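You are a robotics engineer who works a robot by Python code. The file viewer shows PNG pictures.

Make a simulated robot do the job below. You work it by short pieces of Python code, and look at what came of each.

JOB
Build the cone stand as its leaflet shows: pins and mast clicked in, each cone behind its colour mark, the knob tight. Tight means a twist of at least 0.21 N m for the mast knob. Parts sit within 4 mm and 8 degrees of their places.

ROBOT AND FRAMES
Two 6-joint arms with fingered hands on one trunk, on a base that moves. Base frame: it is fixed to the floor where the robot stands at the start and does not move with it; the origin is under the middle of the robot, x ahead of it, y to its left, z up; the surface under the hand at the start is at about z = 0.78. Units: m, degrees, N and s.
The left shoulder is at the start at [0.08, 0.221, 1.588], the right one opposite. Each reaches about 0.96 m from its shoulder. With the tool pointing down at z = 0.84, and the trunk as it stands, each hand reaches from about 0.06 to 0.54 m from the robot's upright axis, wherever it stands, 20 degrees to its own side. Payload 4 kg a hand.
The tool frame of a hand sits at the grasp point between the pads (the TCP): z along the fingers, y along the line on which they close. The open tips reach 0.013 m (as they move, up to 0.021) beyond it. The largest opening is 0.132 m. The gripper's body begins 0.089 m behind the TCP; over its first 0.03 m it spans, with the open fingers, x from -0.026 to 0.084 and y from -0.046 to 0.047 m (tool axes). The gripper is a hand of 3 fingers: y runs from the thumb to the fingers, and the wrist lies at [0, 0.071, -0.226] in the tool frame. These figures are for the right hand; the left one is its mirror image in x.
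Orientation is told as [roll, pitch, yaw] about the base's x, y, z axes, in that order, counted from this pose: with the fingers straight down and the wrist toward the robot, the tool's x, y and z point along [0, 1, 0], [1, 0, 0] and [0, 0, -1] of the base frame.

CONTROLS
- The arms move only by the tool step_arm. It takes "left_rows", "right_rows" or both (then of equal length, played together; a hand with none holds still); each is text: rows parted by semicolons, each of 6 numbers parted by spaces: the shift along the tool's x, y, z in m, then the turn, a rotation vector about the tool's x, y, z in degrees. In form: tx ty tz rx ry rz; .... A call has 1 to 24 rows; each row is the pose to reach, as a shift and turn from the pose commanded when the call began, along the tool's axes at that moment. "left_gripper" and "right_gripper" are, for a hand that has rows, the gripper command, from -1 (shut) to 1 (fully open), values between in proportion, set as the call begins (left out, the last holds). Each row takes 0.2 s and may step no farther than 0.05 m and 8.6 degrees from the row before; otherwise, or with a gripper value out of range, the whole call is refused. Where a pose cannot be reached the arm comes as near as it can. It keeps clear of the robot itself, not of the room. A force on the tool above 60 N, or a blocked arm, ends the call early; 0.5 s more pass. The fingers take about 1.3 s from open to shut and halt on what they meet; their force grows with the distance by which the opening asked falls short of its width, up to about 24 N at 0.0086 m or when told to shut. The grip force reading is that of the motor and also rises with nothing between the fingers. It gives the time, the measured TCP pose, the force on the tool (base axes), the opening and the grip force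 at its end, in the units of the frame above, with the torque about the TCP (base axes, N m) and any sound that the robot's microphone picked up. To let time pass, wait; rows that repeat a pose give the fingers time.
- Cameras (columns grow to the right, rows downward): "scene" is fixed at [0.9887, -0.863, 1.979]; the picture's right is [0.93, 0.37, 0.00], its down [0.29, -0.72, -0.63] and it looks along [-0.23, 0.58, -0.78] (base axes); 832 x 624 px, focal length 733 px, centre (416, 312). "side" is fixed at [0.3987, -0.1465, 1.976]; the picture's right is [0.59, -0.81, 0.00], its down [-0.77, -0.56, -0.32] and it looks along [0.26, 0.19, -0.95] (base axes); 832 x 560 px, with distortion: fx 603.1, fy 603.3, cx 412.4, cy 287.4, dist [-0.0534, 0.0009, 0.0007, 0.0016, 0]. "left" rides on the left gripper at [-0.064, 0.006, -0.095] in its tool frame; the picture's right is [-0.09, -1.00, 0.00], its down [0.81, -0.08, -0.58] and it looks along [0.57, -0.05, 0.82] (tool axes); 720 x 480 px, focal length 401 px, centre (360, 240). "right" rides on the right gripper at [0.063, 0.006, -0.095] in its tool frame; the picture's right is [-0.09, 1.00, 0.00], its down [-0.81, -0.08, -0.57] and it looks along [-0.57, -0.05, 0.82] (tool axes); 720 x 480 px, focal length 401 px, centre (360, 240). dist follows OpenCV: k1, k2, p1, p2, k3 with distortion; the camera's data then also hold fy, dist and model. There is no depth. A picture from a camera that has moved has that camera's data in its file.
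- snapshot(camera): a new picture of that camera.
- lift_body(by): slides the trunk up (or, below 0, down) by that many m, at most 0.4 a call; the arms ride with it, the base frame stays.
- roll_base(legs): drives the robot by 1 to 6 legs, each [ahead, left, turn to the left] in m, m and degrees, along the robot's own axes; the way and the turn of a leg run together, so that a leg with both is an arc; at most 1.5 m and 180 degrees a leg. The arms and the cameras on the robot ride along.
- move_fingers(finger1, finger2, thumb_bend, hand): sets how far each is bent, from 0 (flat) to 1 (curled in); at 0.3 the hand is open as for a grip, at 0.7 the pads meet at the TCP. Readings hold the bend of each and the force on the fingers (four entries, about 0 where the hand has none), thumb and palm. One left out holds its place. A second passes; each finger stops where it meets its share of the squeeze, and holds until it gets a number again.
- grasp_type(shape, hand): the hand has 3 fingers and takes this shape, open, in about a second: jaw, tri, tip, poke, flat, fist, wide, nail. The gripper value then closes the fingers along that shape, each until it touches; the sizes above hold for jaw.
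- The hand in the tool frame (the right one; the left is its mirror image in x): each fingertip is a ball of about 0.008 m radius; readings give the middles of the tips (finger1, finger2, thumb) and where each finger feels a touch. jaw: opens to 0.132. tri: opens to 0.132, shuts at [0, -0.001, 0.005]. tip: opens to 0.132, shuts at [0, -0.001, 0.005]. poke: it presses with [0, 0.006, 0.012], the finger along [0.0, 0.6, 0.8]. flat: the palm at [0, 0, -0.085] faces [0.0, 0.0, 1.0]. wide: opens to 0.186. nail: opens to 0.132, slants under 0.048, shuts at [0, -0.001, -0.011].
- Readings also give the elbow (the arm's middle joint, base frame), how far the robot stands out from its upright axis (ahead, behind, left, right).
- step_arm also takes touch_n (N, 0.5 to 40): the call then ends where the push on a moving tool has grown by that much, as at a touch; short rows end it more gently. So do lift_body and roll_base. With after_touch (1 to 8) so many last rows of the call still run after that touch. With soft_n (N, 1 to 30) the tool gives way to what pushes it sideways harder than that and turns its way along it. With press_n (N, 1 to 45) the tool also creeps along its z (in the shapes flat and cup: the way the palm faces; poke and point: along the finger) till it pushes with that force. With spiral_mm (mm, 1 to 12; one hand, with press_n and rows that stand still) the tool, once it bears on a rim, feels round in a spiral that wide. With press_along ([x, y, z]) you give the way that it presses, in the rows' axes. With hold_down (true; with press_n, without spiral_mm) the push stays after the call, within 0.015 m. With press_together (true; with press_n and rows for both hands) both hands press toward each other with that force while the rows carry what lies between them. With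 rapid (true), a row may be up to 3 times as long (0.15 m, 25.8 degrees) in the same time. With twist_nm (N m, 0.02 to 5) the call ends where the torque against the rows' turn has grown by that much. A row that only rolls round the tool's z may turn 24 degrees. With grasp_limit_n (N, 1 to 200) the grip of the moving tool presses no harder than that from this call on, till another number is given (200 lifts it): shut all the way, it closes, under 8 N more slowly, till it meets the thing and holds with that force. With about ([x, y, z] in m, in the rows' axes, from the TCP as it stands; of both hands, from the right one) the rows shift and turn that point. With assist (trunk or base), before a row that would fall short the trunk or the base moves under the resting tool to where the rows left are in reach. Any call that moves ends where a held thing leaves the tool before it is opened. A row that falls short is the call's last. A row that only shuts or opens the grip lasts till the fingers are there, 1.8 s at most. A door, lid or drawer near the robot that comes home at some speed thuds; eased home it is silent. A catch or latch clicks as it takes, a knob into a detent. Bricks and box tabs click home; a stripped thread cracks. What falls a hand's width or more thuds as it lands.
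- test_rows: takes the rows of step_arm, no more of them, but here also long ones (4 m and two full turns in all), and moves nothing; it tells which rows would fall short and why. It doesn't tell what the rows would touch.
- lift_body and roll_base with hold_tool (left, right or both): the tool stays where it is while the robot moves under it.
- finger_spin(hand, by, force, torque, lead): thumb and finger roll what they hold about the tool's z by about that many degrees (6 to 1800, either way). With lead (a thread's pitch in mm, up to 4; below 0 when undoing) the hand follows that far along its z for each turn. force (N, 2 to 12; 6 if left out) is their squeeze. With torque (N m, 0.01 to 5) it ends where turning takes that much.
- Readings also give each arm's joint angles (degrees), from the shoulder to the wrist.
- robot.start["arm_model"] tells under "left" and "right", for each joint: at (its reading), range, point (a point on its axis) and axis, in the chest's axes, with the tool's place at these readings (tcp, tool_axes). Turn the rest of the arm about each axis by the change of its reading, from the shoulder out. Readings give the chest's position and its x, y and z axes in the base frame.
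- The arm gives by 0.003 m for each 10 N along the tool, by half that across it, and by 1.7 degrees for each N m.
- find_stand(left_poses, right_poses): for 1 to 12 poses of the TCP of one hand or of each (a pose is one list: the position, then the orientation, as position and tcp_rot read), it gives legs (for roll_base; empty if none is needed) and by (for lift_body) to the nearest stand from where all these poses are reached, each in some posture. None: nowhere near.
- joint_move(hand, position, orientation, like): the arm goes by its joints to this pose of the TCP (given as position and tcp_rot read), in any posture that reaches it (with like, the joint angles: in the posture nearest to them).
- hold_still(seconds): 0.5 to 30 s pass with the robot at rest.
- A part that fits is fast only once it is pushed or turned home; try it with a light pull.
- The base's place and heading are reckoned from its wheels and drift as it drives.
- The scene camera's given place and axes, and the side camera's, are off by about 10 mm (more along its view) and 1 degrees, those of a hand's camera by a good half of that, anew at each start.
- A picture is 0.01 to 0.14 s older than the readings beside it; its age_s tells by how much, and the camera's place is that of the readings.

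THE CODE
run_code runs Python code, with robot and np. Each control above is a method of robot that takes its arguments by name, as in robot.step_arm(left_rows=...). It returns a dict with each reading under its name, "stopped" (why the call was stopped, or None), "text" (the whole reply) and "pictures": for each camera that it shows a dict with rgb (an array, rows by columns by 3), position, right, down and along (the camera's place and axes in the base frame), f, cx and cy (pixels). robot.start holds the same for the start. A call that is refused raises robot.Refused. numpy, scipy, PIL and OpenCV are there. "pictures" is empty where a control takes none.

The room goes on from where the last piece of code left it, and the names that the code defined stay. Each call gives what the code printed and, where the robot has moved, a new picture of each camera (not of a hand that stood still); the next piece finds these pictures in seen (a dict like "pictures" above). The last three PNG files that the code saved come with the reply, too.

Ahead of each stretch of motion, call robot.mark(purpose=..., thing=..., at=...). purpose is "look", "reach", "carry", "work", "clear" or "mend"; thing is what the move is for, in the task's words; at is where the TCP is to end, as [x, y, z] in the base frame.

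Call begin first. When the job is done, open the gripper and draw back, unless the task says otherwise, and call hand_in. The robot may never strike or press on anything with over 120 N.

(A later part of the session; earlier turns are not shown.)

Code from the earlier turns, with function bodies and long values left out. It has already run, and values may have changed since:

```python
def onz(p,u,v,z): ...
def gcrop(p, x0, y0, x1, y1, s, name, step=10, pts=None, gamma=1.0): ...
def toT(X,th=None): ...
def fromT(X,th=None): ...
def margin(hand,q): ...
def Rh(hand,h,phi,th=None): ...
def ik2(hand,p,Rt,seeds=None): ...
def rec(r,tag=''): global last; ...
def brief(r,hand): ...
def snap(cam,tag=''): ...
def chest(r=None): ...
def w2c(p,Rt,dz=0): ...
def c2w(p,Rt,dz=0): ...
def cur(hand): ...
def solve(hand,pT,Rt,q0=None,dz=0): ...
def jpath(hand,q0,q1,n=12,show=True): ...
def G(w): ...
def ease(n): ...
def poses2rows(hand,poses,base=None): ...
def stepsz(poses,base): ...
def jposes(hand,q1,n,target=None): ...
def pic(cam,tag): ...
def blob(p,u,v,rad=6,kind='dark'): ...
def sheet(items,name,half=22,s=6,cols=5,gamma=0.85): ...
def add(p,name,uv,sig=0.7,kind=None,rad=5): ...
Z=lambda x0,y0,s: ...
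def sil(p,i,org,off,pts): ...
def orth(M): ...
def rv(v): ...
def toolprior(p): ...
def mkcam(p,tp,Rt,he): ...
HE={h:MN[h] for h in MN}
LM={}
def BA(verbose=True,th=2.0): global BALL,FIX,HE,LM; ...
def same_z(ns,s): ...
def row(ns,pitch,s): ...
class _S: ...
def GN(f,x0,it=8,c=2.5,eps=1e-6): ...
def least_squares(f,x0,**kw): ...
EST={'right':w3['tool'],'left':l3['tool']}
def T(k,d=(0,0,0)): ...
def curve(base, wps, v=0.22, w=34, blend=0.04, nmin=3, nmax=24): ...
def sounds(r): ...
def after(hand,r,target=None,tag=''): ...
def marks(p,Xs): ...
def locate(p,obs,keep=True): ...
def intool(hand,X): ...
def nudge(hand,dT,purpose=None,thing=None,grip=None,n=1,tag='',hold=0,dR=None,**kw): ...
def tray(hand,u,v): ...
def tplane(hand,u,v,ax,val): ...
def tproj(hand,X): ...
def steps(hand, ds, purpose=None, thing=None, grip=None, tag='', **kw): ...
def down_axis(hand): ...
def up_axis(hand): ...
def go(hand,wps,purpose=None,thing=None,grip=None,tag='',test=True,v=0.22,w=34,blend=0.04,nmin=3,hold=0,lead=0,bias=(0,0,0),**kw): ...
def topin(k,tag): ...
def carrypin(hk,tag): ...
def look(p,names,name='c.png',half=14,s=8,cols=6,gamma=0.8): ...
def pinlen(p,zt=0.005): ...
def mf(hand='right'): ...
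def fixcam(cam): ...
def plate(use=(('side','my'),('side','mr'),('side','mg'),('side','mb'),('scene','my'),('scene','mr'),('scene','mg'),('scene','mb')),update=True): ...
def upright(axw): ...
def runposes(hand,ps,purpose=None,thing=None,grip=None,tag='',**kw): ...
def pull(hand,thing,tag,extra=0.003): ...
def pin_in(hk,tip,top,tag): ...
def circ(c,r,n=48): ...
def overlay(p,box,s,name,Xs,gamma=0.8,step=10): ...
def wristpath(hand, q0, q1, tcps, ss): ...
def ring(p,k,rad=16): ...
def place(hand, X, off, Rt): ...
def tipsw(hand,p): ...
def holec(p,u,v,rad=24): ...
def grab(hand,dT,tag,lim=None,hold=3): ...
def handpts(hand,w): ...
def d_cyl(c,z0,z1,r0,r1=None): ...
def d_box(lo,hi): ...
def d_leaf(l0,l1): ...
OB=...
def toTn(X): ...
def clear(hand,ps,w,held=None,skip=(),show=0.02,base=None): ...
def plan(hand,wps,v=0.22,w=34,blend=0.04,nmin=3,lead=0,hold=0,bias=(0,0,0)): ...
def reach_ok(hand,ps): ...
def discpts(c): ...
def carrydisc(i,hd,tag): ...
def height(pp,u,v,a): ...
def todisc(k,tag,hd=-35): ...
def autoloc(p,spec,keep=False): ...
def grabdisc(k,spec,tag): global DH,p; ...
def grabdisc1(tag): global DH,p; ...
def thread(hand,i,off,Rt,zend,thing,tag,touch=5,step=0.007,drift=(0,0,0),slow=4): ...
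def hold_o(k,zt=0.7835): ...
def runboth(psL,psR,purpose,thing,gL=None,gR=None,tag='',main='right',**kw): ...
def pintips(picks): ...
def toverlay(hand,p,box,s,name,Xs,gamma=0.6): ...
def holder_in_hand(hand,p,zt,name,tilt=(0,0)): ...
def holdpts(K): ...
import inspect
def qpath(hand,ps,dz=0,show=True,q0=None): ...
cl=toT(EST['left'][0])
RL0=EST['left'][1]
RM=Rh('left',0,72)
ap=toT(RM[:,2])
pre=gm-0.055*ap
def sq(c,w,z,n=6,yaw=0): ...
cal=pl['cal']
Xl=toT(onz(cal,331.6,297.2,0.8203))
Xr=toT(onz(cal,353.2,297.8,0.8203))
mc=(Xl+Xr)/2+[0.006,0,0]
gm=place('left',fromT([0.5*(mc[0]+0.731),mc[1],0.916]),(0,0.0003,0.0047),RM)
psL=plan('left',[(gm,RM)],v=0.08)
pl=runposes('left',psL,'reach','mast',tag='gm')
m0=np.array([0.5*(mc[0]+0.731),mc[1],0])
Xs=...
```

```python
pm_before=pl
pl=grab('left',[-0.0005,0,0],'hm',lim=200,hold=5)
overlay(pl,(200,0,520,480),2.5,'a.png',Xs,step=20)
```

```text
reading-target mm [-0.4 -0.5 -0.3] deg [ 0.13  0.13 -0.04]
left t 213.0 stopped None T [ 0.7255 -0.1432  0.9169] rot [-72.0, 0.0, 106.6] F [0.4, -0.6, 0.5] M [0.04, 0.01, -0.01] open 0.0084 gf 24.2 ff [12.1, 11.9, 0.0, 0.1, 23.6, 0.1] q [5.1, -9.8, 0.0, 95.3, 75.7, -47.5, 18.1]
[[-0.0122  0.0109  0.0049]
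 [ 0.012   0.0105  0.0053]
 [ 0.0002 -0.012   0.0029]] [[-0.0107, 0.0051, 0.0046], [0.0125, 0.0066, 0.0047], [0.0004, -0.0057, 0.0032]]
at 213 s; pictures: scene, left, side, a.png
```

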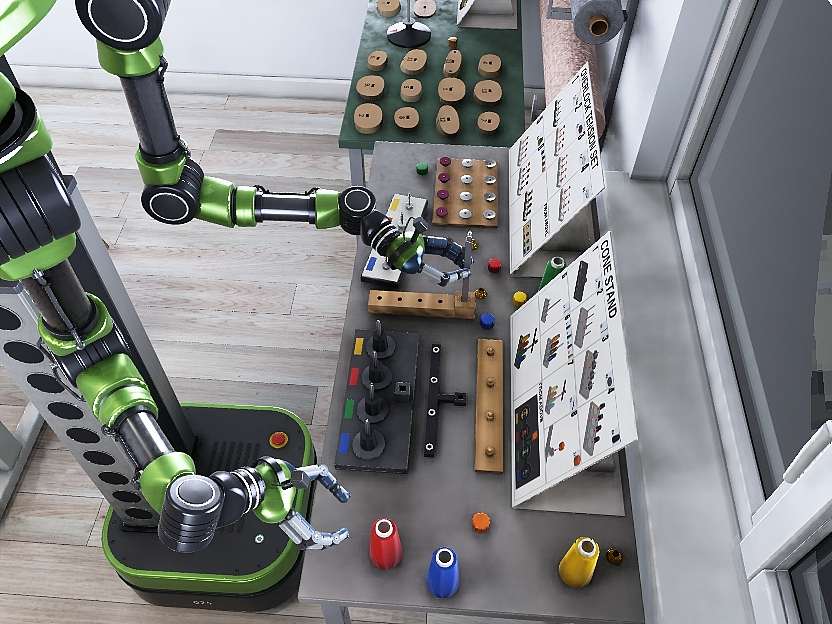

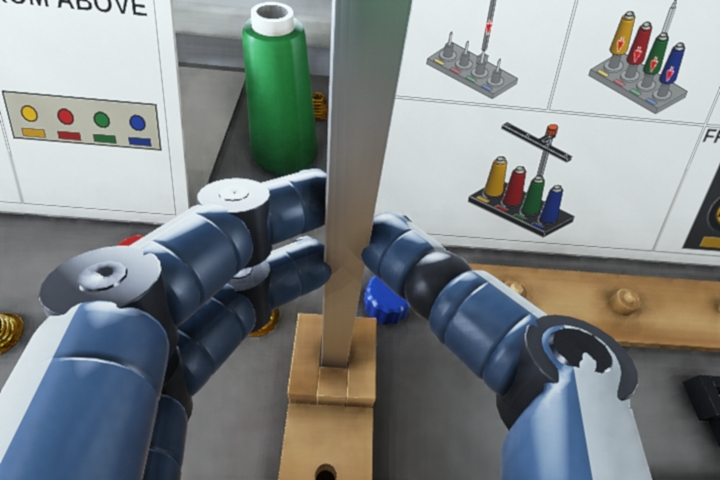

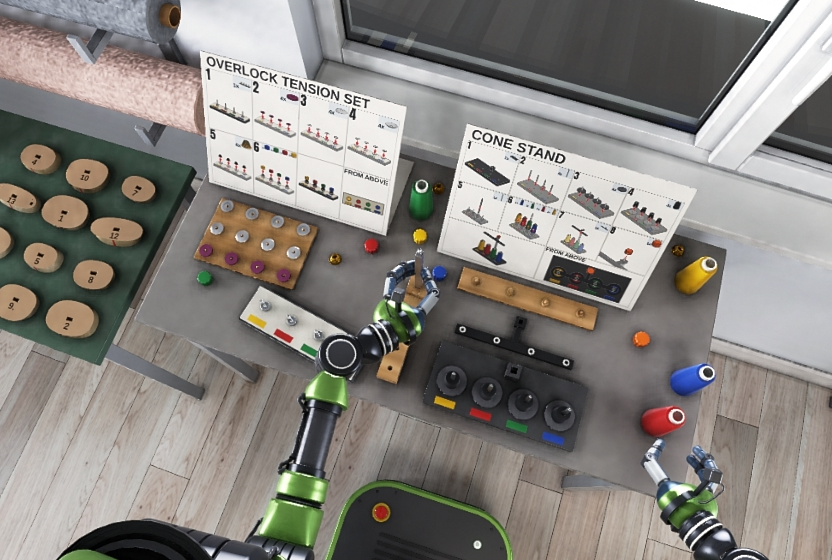

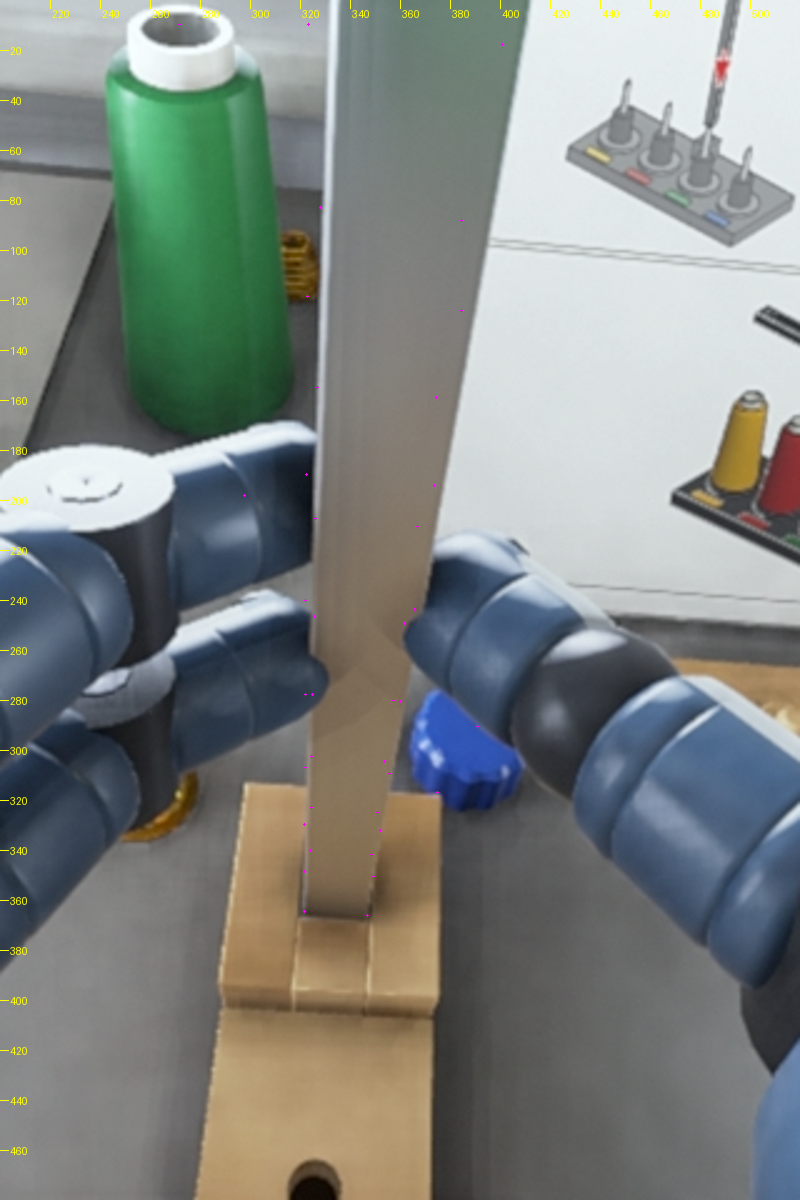

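```python
cl=toT(EST['left'][0]); RL0=EST['left'][1]
MOFF=intool('left',fromT([0.7296,-0.1433,0.79])); print(MOFF)
g=place('left',LM['sock']+[0,0,0.019],MOFF,RM); print(g)
held=np.array([[*intool('left',fromT([0.7296,-0.1433,z])),0.008] for z in np.arange(0.791,1.02,0.01)])
up=[(EST['left'][0]+[0,0,dz],RL0) for dz in(0.004,0.011,0.020,0.031,0.044)]
rest=curve(up[-1],[([cl[0],cl[1],0.995],RL0),([0.645,-0.33,0.997],RM),([g[0],g[1],0.995],RM),(g,RM)],v=0.16,w=34,blend=[0.025,0.03,0.015],nmax=19)
psL=up+rest; print(len(psL))
clear('left',psL,0.012,held=held,skip=('mast','rack','rack2'),show=0.05); qq=qpath('left',psL,show=True)
```

```text
[0.1192 0.0004 0.0434]
[ 0.6171 -0.3724  0.9741]
17
clearance mm (row): {'table': (np.float64(0.5), np.float64(0.2)), 'plate': (np.float64(38.0), np.float64(17.0)), 'sock': (np.float64(12.1), np.float64(17.0)), 'bluek': (np.float64(36.4), np.float64(0.2)), 'disc2': (np.float64(44.5), np.float64(17.0)), 'disc3': (np.float64(44.5), np.float64(17.0)), 'hold3': (np.float64(42.7), np.float64(17.0)), 'hold2': (np.float64(42.7), np.float64(17.0))}
1 [ 0.725 -0.144  0.921] [  5.  -9.  95.  75. -47.  19.] 0.0
2 [ 0.725 -0.144  0.928] [  5.  -9.  96.  74. -48.  20.] 0.0
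3 [ 0.725 -0.144  0.937] [  5. -10.  98.  73. -48.  22.] 0.0
4 [ 0.725 -0.144  0.948] [  5. -10. 100.  71. -49.  25.] 0.0
5 [ 0.725 -0.144  0.961] [  5. -10. 102.  70. -49.  27.] 0.0
6 [ 0.725 -0.144  0.975] [  5. -10. 105.  68. -50.  30.] 0.0
7 [ 0.722 -0.152  0.991] [  4. -11. 108.  65. -50.  34.] 0.0
8 [ 0.713 -0.173  0.995] [ -0. -12. 110.  63. -47.  37.] 0.0
9 [ 0.702 -0.198  0.996] [ -5. -14. 112.  60. -43.  40.] 0.0
10 [ 0.69  -0.226  0.996] [-11. -15. 113.  56. -38.  44.] 0.0
11 [ 0.677 -0.256  0.996] [-17. -16. 113.  49. -33.  51.] 0.0
12 [ 0.664 -0.285  0.997] [-24. -16. 114.  41. -28.  60.] 0.0
13 [ 0.652 -0.313  0.997] [-30. -16. 114.  29. -24.  72.] 0.0
14 [ 0.639 -0.338  0.996] [-36. -16. 113.  17. -22.  85.] 0.0
15 [ 0.627 -0.358  0.996] [-41. -15. 113.   4. -21.  98.] 0.0
16 [ 0.618 -0.371  0.988] [-44. -15. 111.  -5. -20. 107.] 0.0
17 [ 0.617 -0.372  0.974] [-44. -15. 109.  -6. -18. 108.] 0.0
at 213 s; pictures: none, as the robot has not moved
```

```python
rest=curve(up[-1],[([cl[0],cl[1],0.995],RL0),([0.645,-0.33,0.997],RM),([g[0],g[1],0.997],RM),(g,RM)],v=0.12,w=34,blend=[0.025,0.03,0.012],nmax=19)
psL=up+rest; print(len(psL))
if reach_ok('left',psL):
    pl=runposes('left',psL,'carry','mast',tag='om'); del OB['mast']
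    s0=T('sock')
    overlay(pl,(250,250,450,480),4,'a.png',sq(s0,0.013,0.8283)+sq(s0,0.028,0.8283),step=10)
    look(pl,['e2','e3','hub','q2','q3','e1','e4'],'b.png',half=26,s=5,cols=4)
```

```text
22
   reading-target mm [ 0.1 -0.5 -0.2] deg [-0.07  0.1  -0.15]
left t 218.0 stopped None T [ 0.6175 -0.3725  0.9742] rot [-71.9, 0.0, 106.1] F [0.4, -0.3, -2.1] M [0.0, -0.03, 0.01] open 0.0084 gf 24.0 ff [12.4, 11.2, 0.0, 0.0, 23.6, 0.0] q [-44.8, -15.6, 0.0, 110.0, -6.7, -18.3, 108.7]
at 218 s; pictures: scene, left, side, a.png, b.png
```

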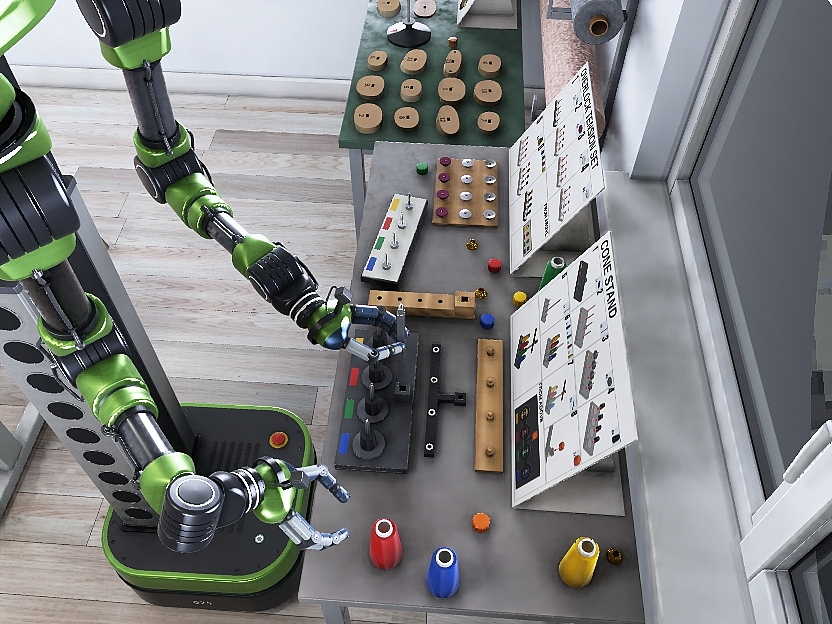

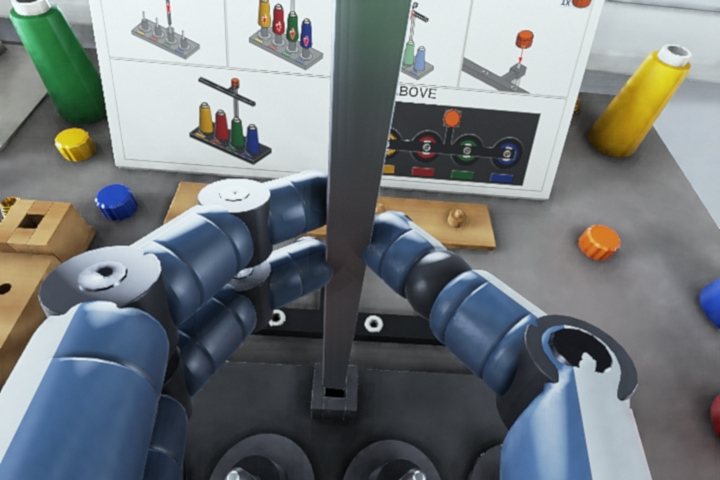

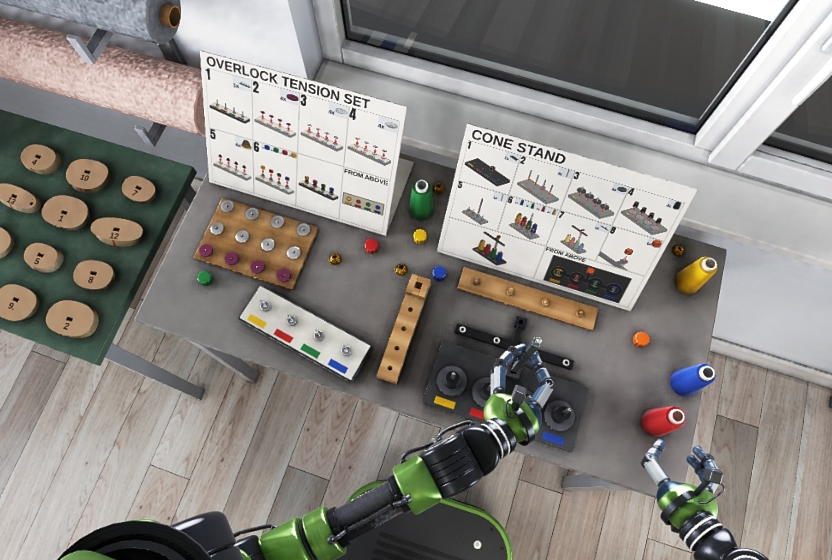

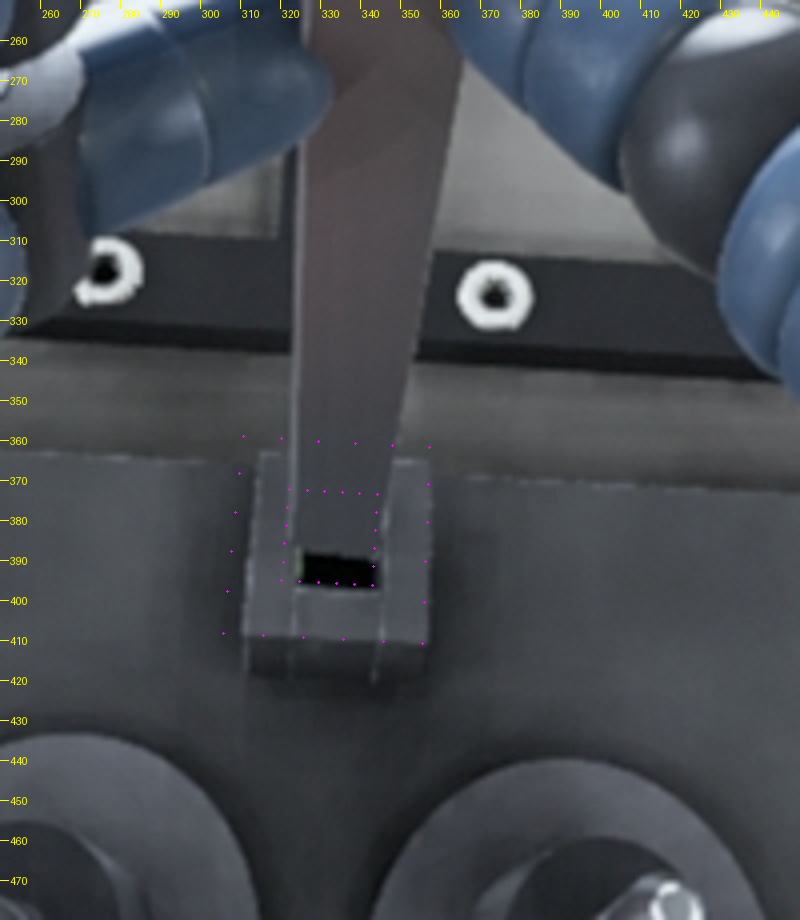

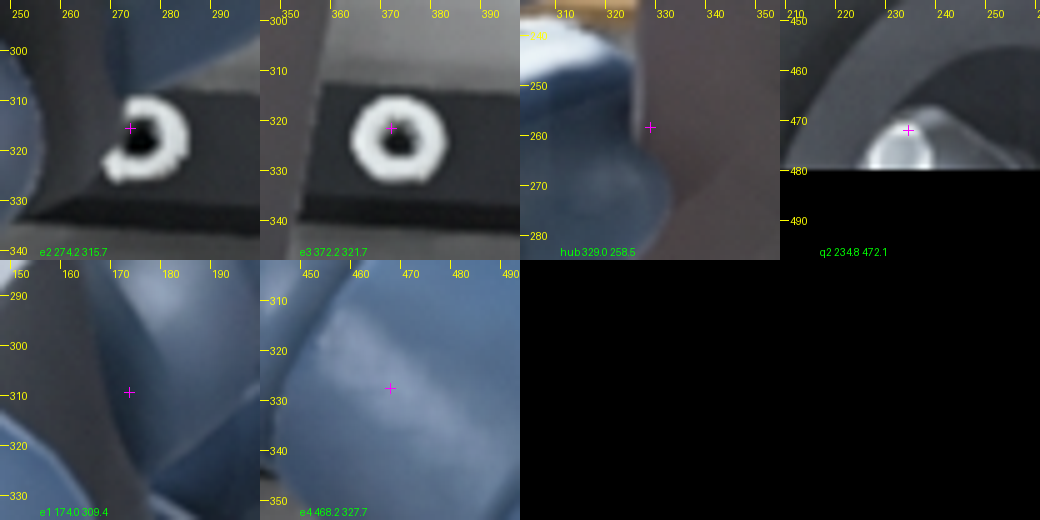

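```python
def stretch(p,box,s,name,lo,hi,step=10,pts=None):
    a=np.clip((p['rgb'].astype(float)-lo)/(hi-lo),0,1)*255
    return gcrop(a.astype(np.uint8),*box,s,name,step=step,pts=pts)
stretch(pl,(300,350,370,425),12,'a.png',10,110,step=5)
ph=pic('left','hm'); stretch(ph,(290,310,385,410),9,'b.png',40,220,step=5)
for nm,p_ in(('before',ph),('now',pl)):
    a=p_['rgb'].astype(float)
    for v in(10,60,120,160,300,330,345,355):
        row=a[v-1:v+2].mean(0); gr=np.linalg.norm(np.diff(row,axis=0),axis=1)
        uL=333-(v/380)*11; uR=411-(v/380)*65
        def pk(u0):
            i=int(u0)-5+np.argmax(gr[int(u0)-5:int(u0)+5]); w=gr[i-2:i+3]; return (np.arange(i-2,i+3)+1)@w/w.sum()
        print(nm,v,round(pk(uL),2),round(pk(uR),2))
```

```text
before 10 335.01 410.58
before 60 330.34 401.81
before 120 328.07 391.03
before 160 327.32 383.79
before 300 324.33 359.0
before 330 322.97 353.12
before 345 322.12 350.84
before 355 320.96 349.7
now 10 335.73 410.27
now 60 333.97 401.44
now 120 331.77 392.12
now 160 328.57 384.62
now 300 324.44 359.77
now 330 323.79 355.23
now 345 324.31 352.08
now 355 323.6 349.94
at 218 s; pictures: a.png, b.png
```

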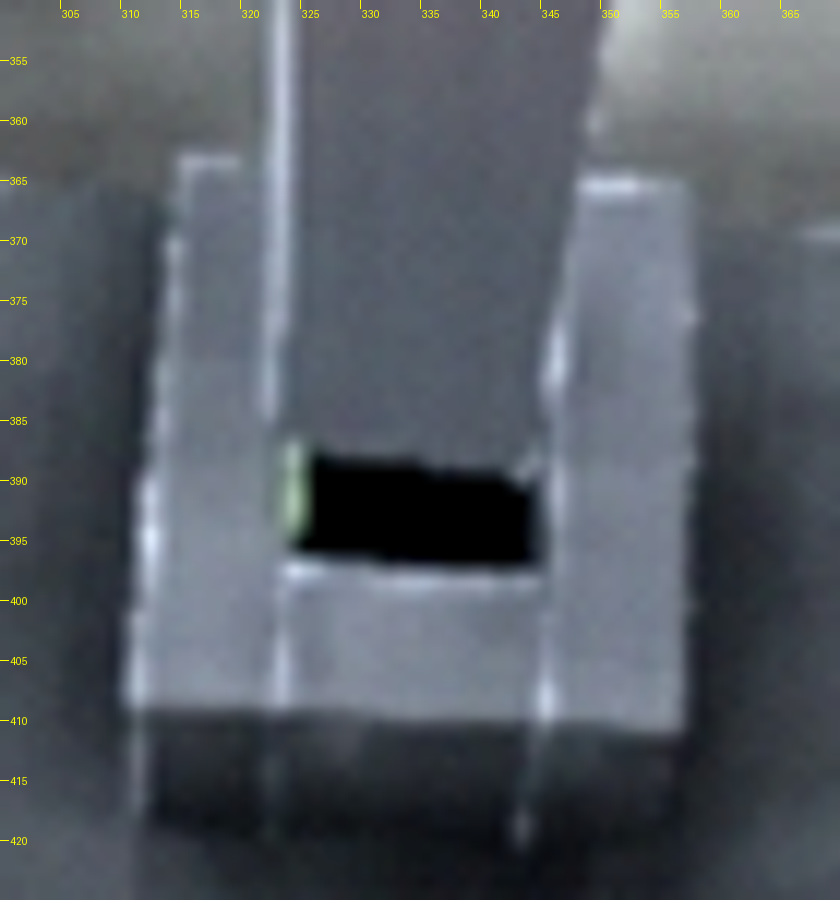

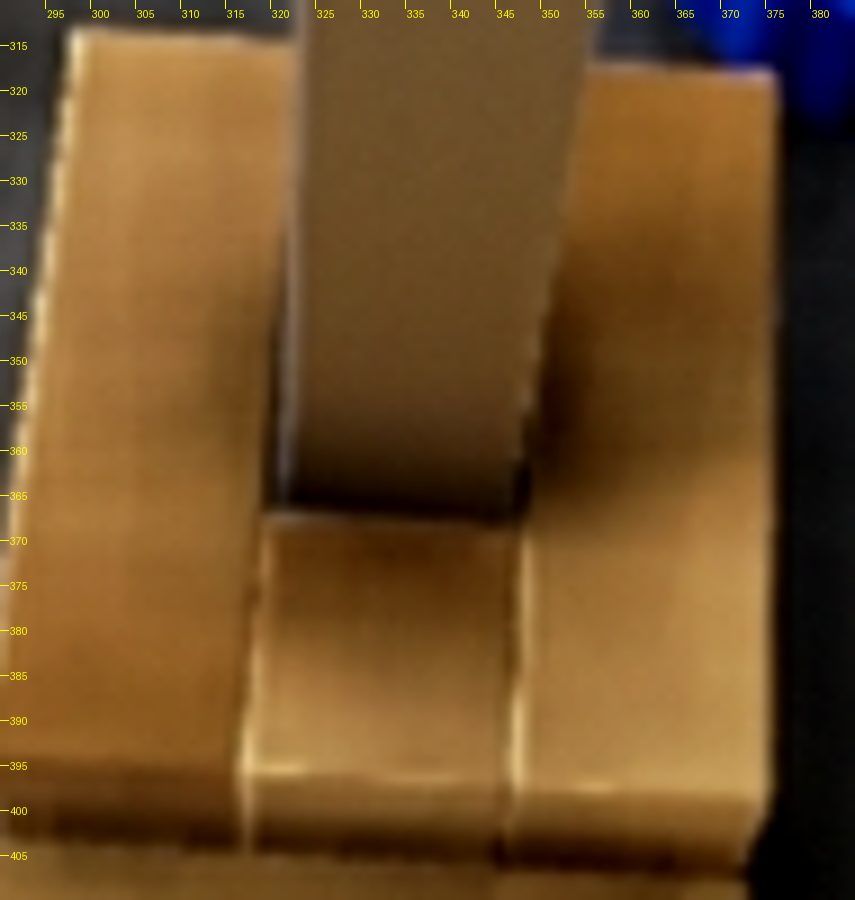

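```python
def tooling(p,X): tp,Rt_=p['tool']; return Rt_.T@(np.array(X)-tp)
Xr=onz(ph['cal'],333.8,367.3,0.8203); print('rack hole front',toT(Xr))
A=tooling(ph,Xr+fromT([0.0004,0,0]))
def bywidth(hand,u0,u1,v,w=0.012):
    t,M=HE[hand]; d=400.6*w/(u1-u0)
    return t+M.T@np.array([((u0+u1)/2-360)/400.6*d,(v-240)/400.6*d,d])
tp,Rt_=pl['tool']
for u0,u1,v in((333.3,410.4,10),(331.5,401.6,60),(329.5,391.8,120),(328.0,384.5,160),(323.6,359.6,300),(322.2,349.3,360),(322.0,344.9,387)):
    B=bywidth('left',u0,u1,v); print(v,np.round(B,4),'now',np.round(toT(tp+Rt_@B),4),'in rack',np.round(toT(ph['tool'][0]+ph['tool'][1]@B),4))
print('A',A,toT(tp+Rt_@A))
ue3=blob(pl,373.6,323.6,12,'ring'); print(ue3)
for nm,uv in(('hole front',(334.3,397.2)),('front left',(310.3,408.8)),('front right',(357.0,410.9)),('back left',(314.5,362.6)),('back right',(357.8,364.8))):
    print(nm,toT(onz(pl['cal'],*uv,0.8283)))
print('e3',toT(onz(pl['cal'],*ue3,0.7933)),T('e3'),'sock',T('sock'))
```

```text
rack hole front [ 0.7231 -0.1428  0.8203]
10 [-0.0603 -0.001  -0.0193] now [ 0.6176 -0.3737  1.0374] in rack [ 0.7255 -0.1445  0.9801]
60 [-0.0526 -0.0009 -0.0171] now [ 0.6173 -0.3736  1.0294] in rack [ 0.7252 -0.1444  0.9721]
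120 [-0.0413 -0.0008 -0.0146] now [ 0.6161 -0.3735  1.0178] in rack [ 0.724  -0.1444  0.9606]
160 [-0.0317 -0.0007 -0.0118] now [ 0.6158 -0.3734  1.0078] in rack [ 0.7238 -0.1442  0.9506]
300 [ 0.0269 -0.0001  0.006 ] now [ 0.6145 -0.3728  0.9466] in rack [ 0.7226 -0.1437  0.8894]
360 [0.0796 0.0003 0.0223] now [ 0.6137 -0.3725  0.8915] in rack [ 0.7218 -0.1434  0.8342]
387 [0.1181 0.0004 0.0348] now [ 0.6136 -0.3725  0.851 ] in rack [ 0.7217 -0.1434  0.7938]
A [0.0923 0.0009 0.0283] [ 0.6154 -0.3719  0.8775]
(373.74758810221704, 323.8364340326511)
hole front [ 0.6144 -0.3735  0.8283]
front left [ 0.6075 -0.3605  0.8283]
front right [ 0.6077 -0.3867  0.8283]
back left [ 0.6337 -0.3603  0.8283]
back right [ 0.6338 -0.3863  0.8283]
e3 [ 0.677  -0.3991  0.7933] [ 0.6786 -0.398   0.7933] sock [ 0.6216 -0.372   0.8283]
at 218 s; pictures: none, as the robot has not moved
```

```python
ims=[pl['rgb'].astype(float).mean(2)]+[snap('left','om2')['rgb'].astype(float).mean(2) for _ in range(4)]
a=np.mean(ims,axis=0)
def edge(a,us,v0,v1):
    out=[]
    for u in us:
        col=a[v0:v1,u]; gr=np.abs(np.diff(col)); i=gr.argmax(); lo=max(i-2,0); w=gr[lo:i+3]; out.append((u+0.5,v0+(np.arange(lo,lo+len(w))+1)@w/w.sum()))
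    return np.array(out)
for nm,us,v0,v1,z in(('foot',range(327,341),384,393,0.8465),('hole',range(327,342),393,401,0.8283),('outer',list(range(313,321))+list(range(327,342))+list(range(348,355)),405,414,0.8283)):
    e=edge(a,us,v0,v1); k=np.polyfit(e[:,0],e[:,1],1); P=[toT(onz(pl['cal'],u,np.polyval(k,u),z)) for u in(324,344)]
    print(nm,np.round(k[0],4),'yaw',np.degrees(np.arctan2(-(P[0][0]-P[1][0]),P[0][1]-P[1][1])),np.round(e[:,1],1))
gcrop(np.clip((a-10)/100*255,0,255).astype(np.uint8),300,350,370,425,12,'a.png',step=5)
```

```text
foot 0.1154 yaw -3.380290129528208 [388.2 388.3 388.3 388.6 388.6 388.6 388.5 388.7 389.2 389.3 389.4 389.5 389.5 389.6]
hole 0.0763 yaw -1.2553938671921423 [396.5 396.6 396.7 396.8 397.1 397.3 397.3 397.4 397.4 397.4 397.4 397.5 397.5 397.5 397.5]
outer 0.0489 yaw 0.17136374907685534 [409.  409.  409.1 409.  409.1 409.1 409.1 409.  409.1 409.1 409.4 409.9 410.  410.1 410.1 410.2 410.2 410.1 410.2 410.1 410.2 410.  410.1 410.2 410.3 410.5
 410.7 410.9 411.  411.2]
Traceback (most recent call last):
  File "code114", line 12, in <module>
    gcrop(np.clip((a-10)/100*255,0,255).astype(np.uint8),300,350,370,425,12,'a.png',step=5)
    ~~~~~^^^^^^^^^^^^^^^^^^^^^^^^^^^^^^^^^^^^^^^^^^^^^^^^^^^^^^^^^^^^^^^^^^^^^^^^^^^^^^^^^^
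  File "code3", line 34, in gcrop
    d.line([((x-x0)*s,0),((x-x0)*s,8)],fill=(255,255,0)); d.text(((x-x0)*s+2,8),str(x),fill=(255,255,0))
    ~~~~~~^^^^^^^^^^^^^^^^^^^^^^^^^^^^^^^^^^^^^^^^^^^^^^
TypeError: color must be int or single-element tuple
at 218 s; pictures: none, as the robot has not moved
```

```python
tp,Rt_=EST['left']
foot=fromT([0.6210,-0.3725,0.8465]); MOFF=intool('left',foot); print(MOFF)
Rm2=rv(np.radians(fromT([-0.35,-0.8,0.8])))@Rt_
top=fromT([0.6210+0.0028,-0.3737,1.037]); print('lean after',toT(Rm2@(intool('left',top)-MOFF)))
sk=np.array([0.6207,-0.3735])
zs=[0.845,0.841,0.837,0.834,0.831,0.828,0.825,0.821,0.817,0.813,0.809,0.806,0.803,0.800,0.797,0.794]
ps=[(fromT([sk[0],sk[1],z])-Rm2@MOFF,Rm2) for z in zs]
print(toT(ps[0][0]-tp)*1000); clear('left',ps,0.012,show=0.04)
if reach_ok('left',ps):
    pl=runposes('left',ps,'carry','mast',tag='im',touch_n=6)
    print('foot',toT(EST['left'][0]+EST['left'][1]@MOFF))
    stretch(pl,(280,320,400,440),7,'a.png',0,130,step=10)
```

```text
[0.12   0.0004 0.0432]
lean after [ 0.0001 -0.      0.1905]
[-2.082  -0.2865 -1.5662]
clearance mm (row): {'pin2': (np.float64(20.6), np.float64(16.0)), 'pin3': (np.float64(32.7), np.float64(16.0))}
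left t 221.6 stopped stopped in row 15 (left hand): the force on the tool changed by as much as was asked; the commanded pose now lies on the row's line, as far along as the tool got T [ 0.6166 -0.3721  0.9323] rot [-72.8, 0.4, 107.2] F [3.6, 3.2, -0.8] M [-0.03, 0.01, 0.03] open 0.0083 gf 24.5 ff [12.1, 11.1, 0.0, 0.0, 21.1, 0.1] q [-45.9, -14.9, 0.0, 101.8, -24.3, -10.7, 126.4]
  >> heard: snap
  >> stopped in row 15 (left hand): the force on the tool changed by as much as was asked; the commanded pose now lies on the row's line, as far along as the tool got
foot [ 0.6217 -0.3729  0.8052]
at 222 s; pictures: scene, left, side, a.png
```

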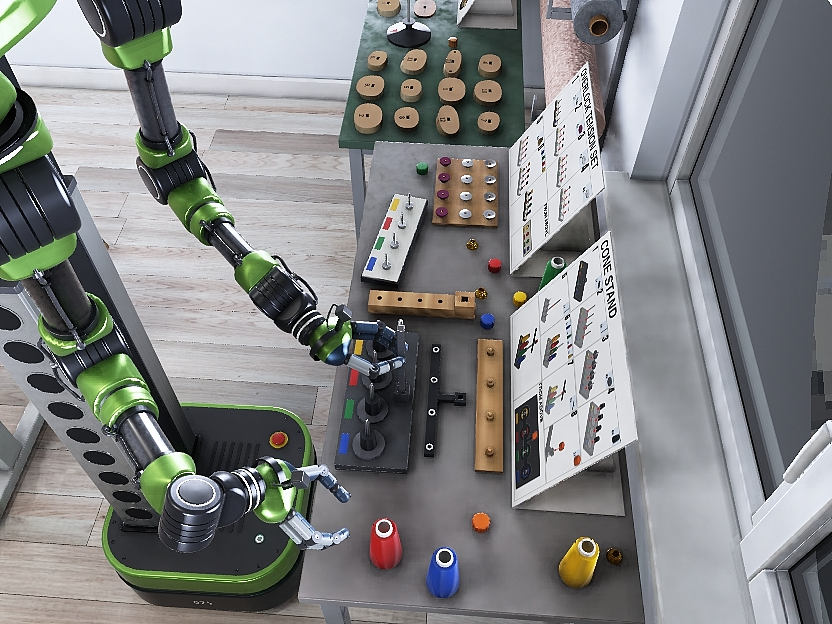

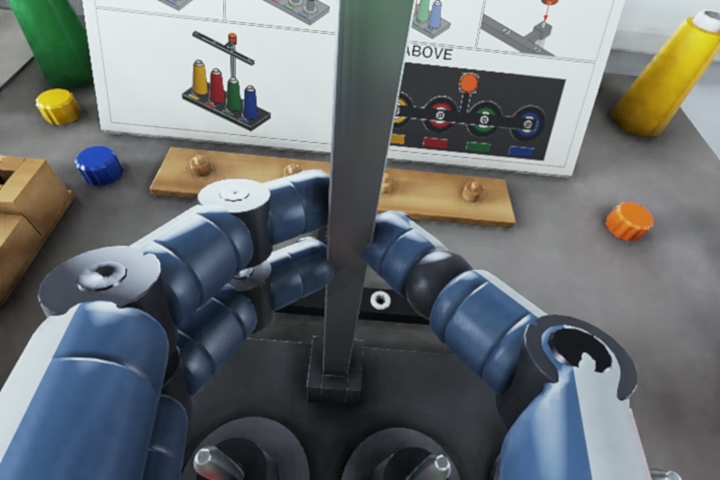

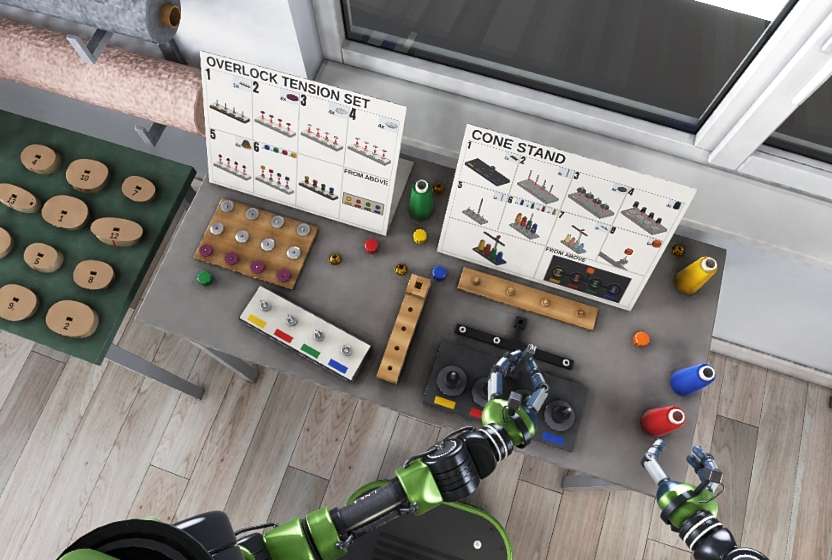

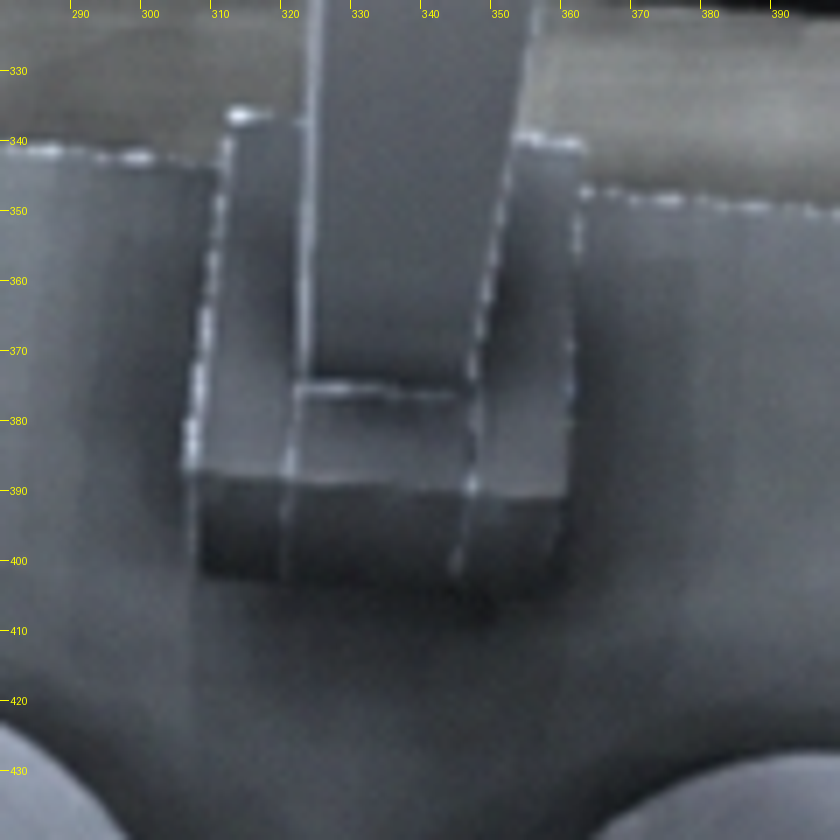

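```python
z_snap=toT(EST['left'][0])[2]
pl=steps('left',[(0.0005,0.0005,-0.001),(0.0008,0.0008,-0.002),(0.0008,0.0008,-0.003),(0.0008,0.0008,-0.004),(0.0008,0.0008,-0.0048),(0.0008,0.0008,-0.0048),(0.0008,0.0008,-0.0048)],'work','mast',tag='pm1',touch_n=16)
print(mf('left'))
uv=edge(pl['rgb'].astype(float).mean(2),range(327,342),380,395); print(uv[:,1].mean())
```

```text
   reading-target mm [-0.9 -0.5  3.5] deg [-0.12 -0.55 -0.09]
left t 223.2 stopped None T [ 0.6157 -0.3715  0.9308] rot [-73.4, 0.4, 107.1] F [3.2, 2.8, 9.7] M [0.0, 0.0, 0.02] open 0.0084 gf 23.6 ff [12.2, 11.5, 0.0, 0.0, 22.1, 0.1] q [-45.7, -14.8, 0.0, 101.2, -25.3, -9.6, 127.1]
[2.69, 2.18, 9.06]
390.692183055932
at 223 s; pictures: scene, side
```

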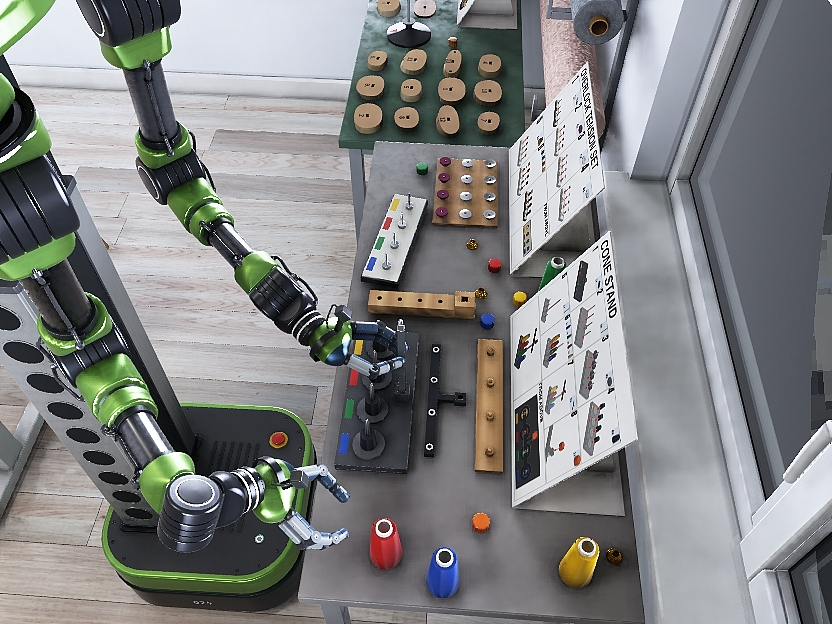

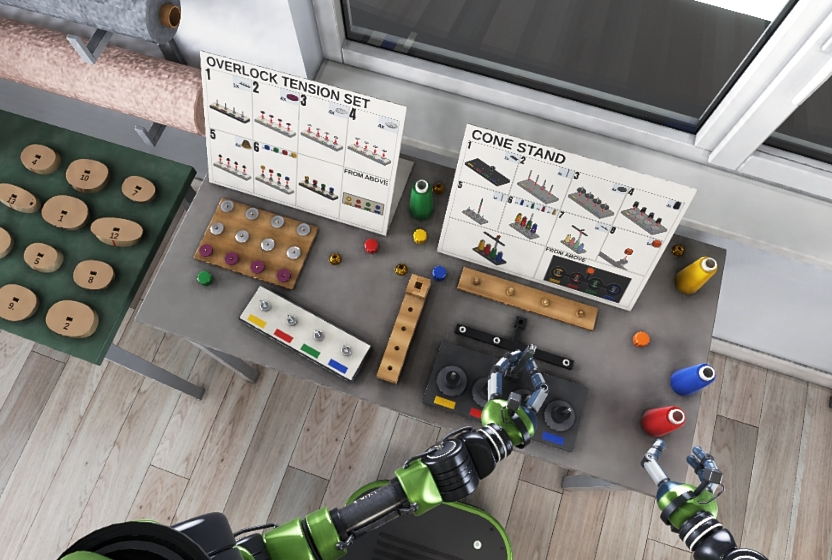

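```python
p_press=pl
F=9.3; u=0.0004*F+0.0038
pl=steps('left',[(0.0006,0.0003,u*0.45),(0.0008,0.0004,u*0.8),(0.0008,0.0004,u),(0.0008,0.0004,u),(0.0008,0.0004,u)],'work','mast',tag='tm'); print('pull',mf('left'))
for nm,p_ in(('inserted',pic('left','im')),('pressed',p_press),('pulled',pl)):
    a=p_['rgb'].astype(float).mean(2); print(nm,edge(a,range(327,342),380,395)[:,1].mean(), np.round(a[370:394,330:340].mean(1)).astype(int))
```

```text
reading-target mm [-0.2 -0.5 -7.1] deg [0.09 0.7  0.13]
left t 224.2 stopped None T [ 0.6171 -0.3718  0.9313] rot [-72.7, 0.4, 107.2] F [3.8, -1.0, -3.5] M [-0.04, 0.02, 0.01] open 0.0083 gf 24.3 ff [11.4, 10.2, 0.1, 0.0, 22.7, 0.0] q [-45.7, -15.0, 0.0, 102.0, -22.8, -10.7, 124.9]
pull [3.12, 0.3, -3.57]
inserted 388.9308059145765 [32 29 27 24 28 40 37 29 29 30 33 37 40 42 44 45 45 48 46 38 33 31 30 29]
pressed 390.692183055932 [37 36 33 30 28 25 33 45 36 27 29 31 34 39 41 44 45 46 46 47 45 35 31 31]
pulled 388.2222507992171 [30 27 25 22 31 43 33 25 28 29 32 35 38 41 43 44 44 46 45 37 34 33 32 30]
at 224 s; pictures: scene, side
```

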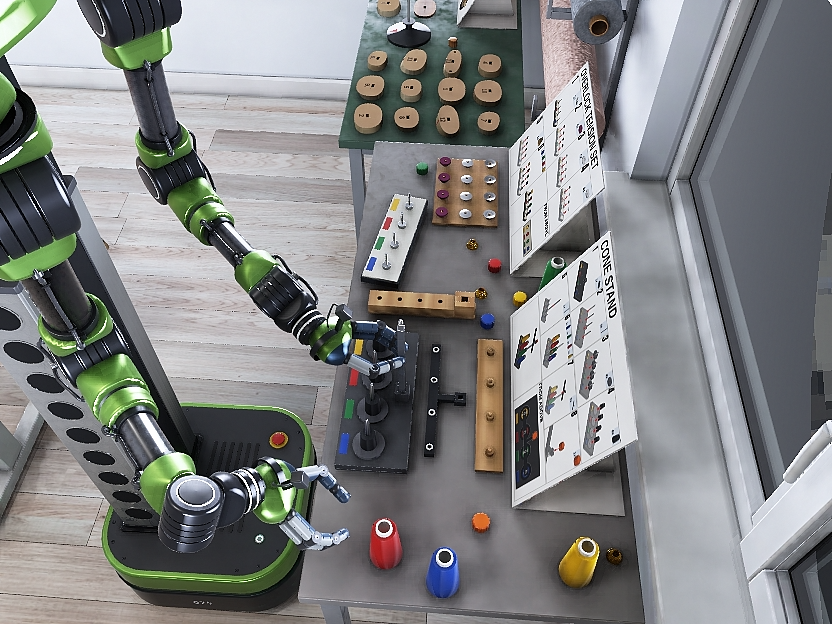

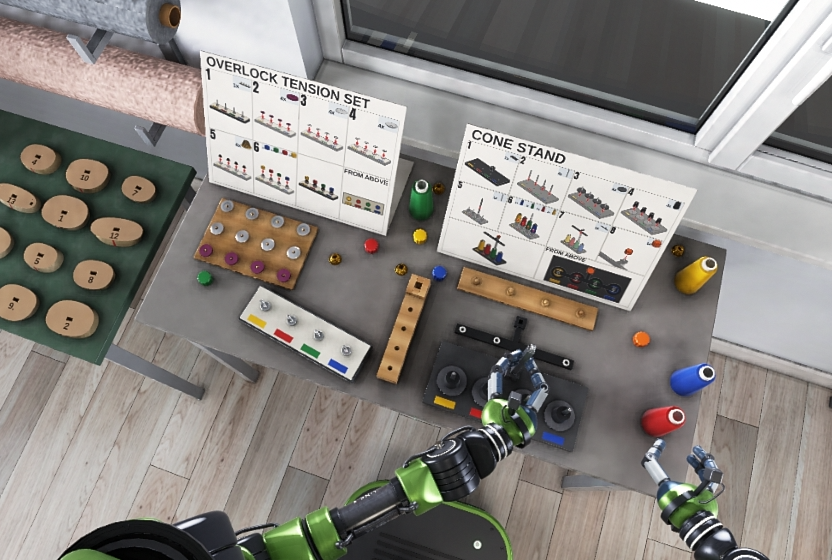

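```python
pl=steps('left',[(0.0007,0.0,0.0010),(0.001,0,0.0016),(0.001,0,0.0016),(0.001,0,0.0016),(0.001,0,0.0016)],'work','mast',tag='tm2'); print('pull',mf('left'))
a=pl['rgb'].astype(float).mean(2); print(edge(a,range(327,342),380,395)[:,1].mean())
```

```text
reading-target mm [ 0.2  0.3 -1.3] deg [ 0.02  0.14 -0.14]
left t 225.3 stopped None T [ 0.6176 -0.3716  0.9315] rot [-72.6, 0.4, 107.1] F [-0.4, -3.0, -7.1] M [-0.04, 0.05, 0.0] open 0.0083 gf 23.8 ff [11.3, 10.2, 0.0, 0.0, 24.4, 0.1] q [-45.5, -14.9, 0.0, 102.1, -20.7, -10.9, 122.9]
pull [0.27, -3.08, -7.13]
389.46133224788014
at 225 s; pictures: scene, side
```

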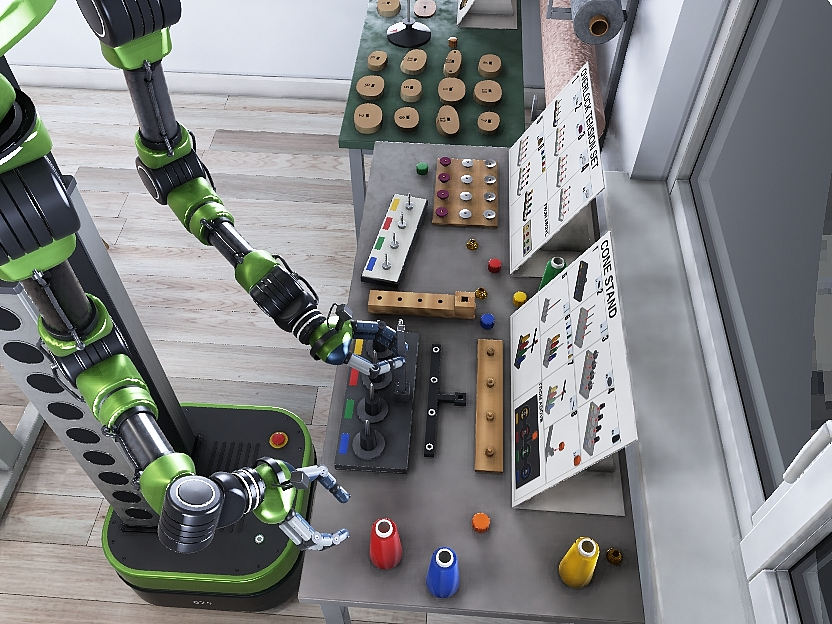

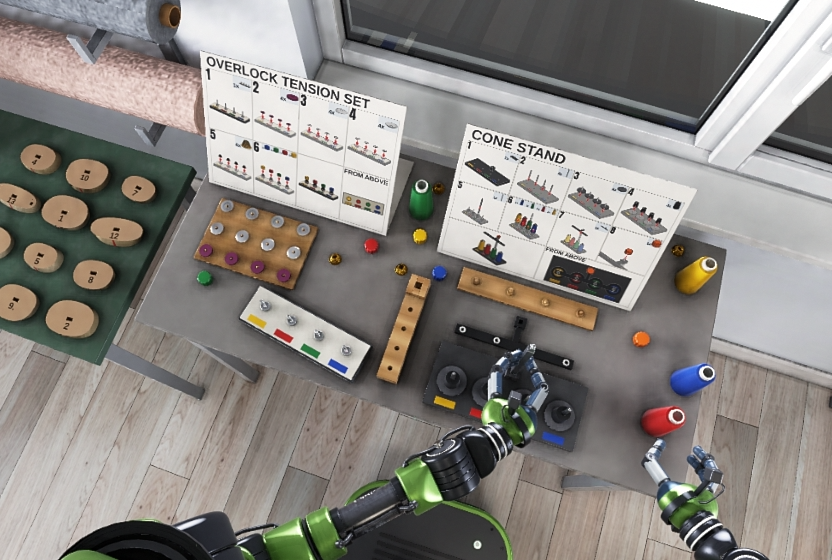

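```python
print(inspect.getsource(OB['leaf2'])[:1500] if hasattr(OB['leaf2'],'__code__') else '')
pg=pic('left','gm'); pr=snap('right','wait'); tp,Rt_=toolprior(pr); pr['tool']=(tp,Rt_); pr['cal']=mkcam(pr,tp,Rt_,HE['right'])
def conepts(c,prof=((0,0.0125),(0.0085,0.0125),(0.0085,0.0155),(0.013,0.0180),(0.104,0.0255),(0.1095,0.023))):
    return sum([circ(np.array(c)-[0,0,d],r,40) for d,r in prof],[])
overlay(pr,(290,40,430,240),5,'a.png',conepts(LM['red']))
edge2=[fromT([0.8281+0.585*(z-0.7835),-0.0373,z]) for z in np.arange(0.7835,0.95,0.01)]+[fromT([0.8264+0.585*(z-0.7857),-0.1525,z]) for z in np.arange(0.7857,0.95,0.01)]
overlay(pg,(160,0,420,260),4,'b.png',conepts(LM['green'])+edge2,step=20)
```

```text
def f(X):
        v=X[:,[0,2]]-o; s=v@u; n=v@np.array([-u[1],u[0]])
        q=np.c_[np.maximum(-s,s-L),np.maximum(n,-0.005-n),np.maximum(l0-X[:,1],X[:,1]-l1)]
at 225 s; pictures: a.png, b.png
```

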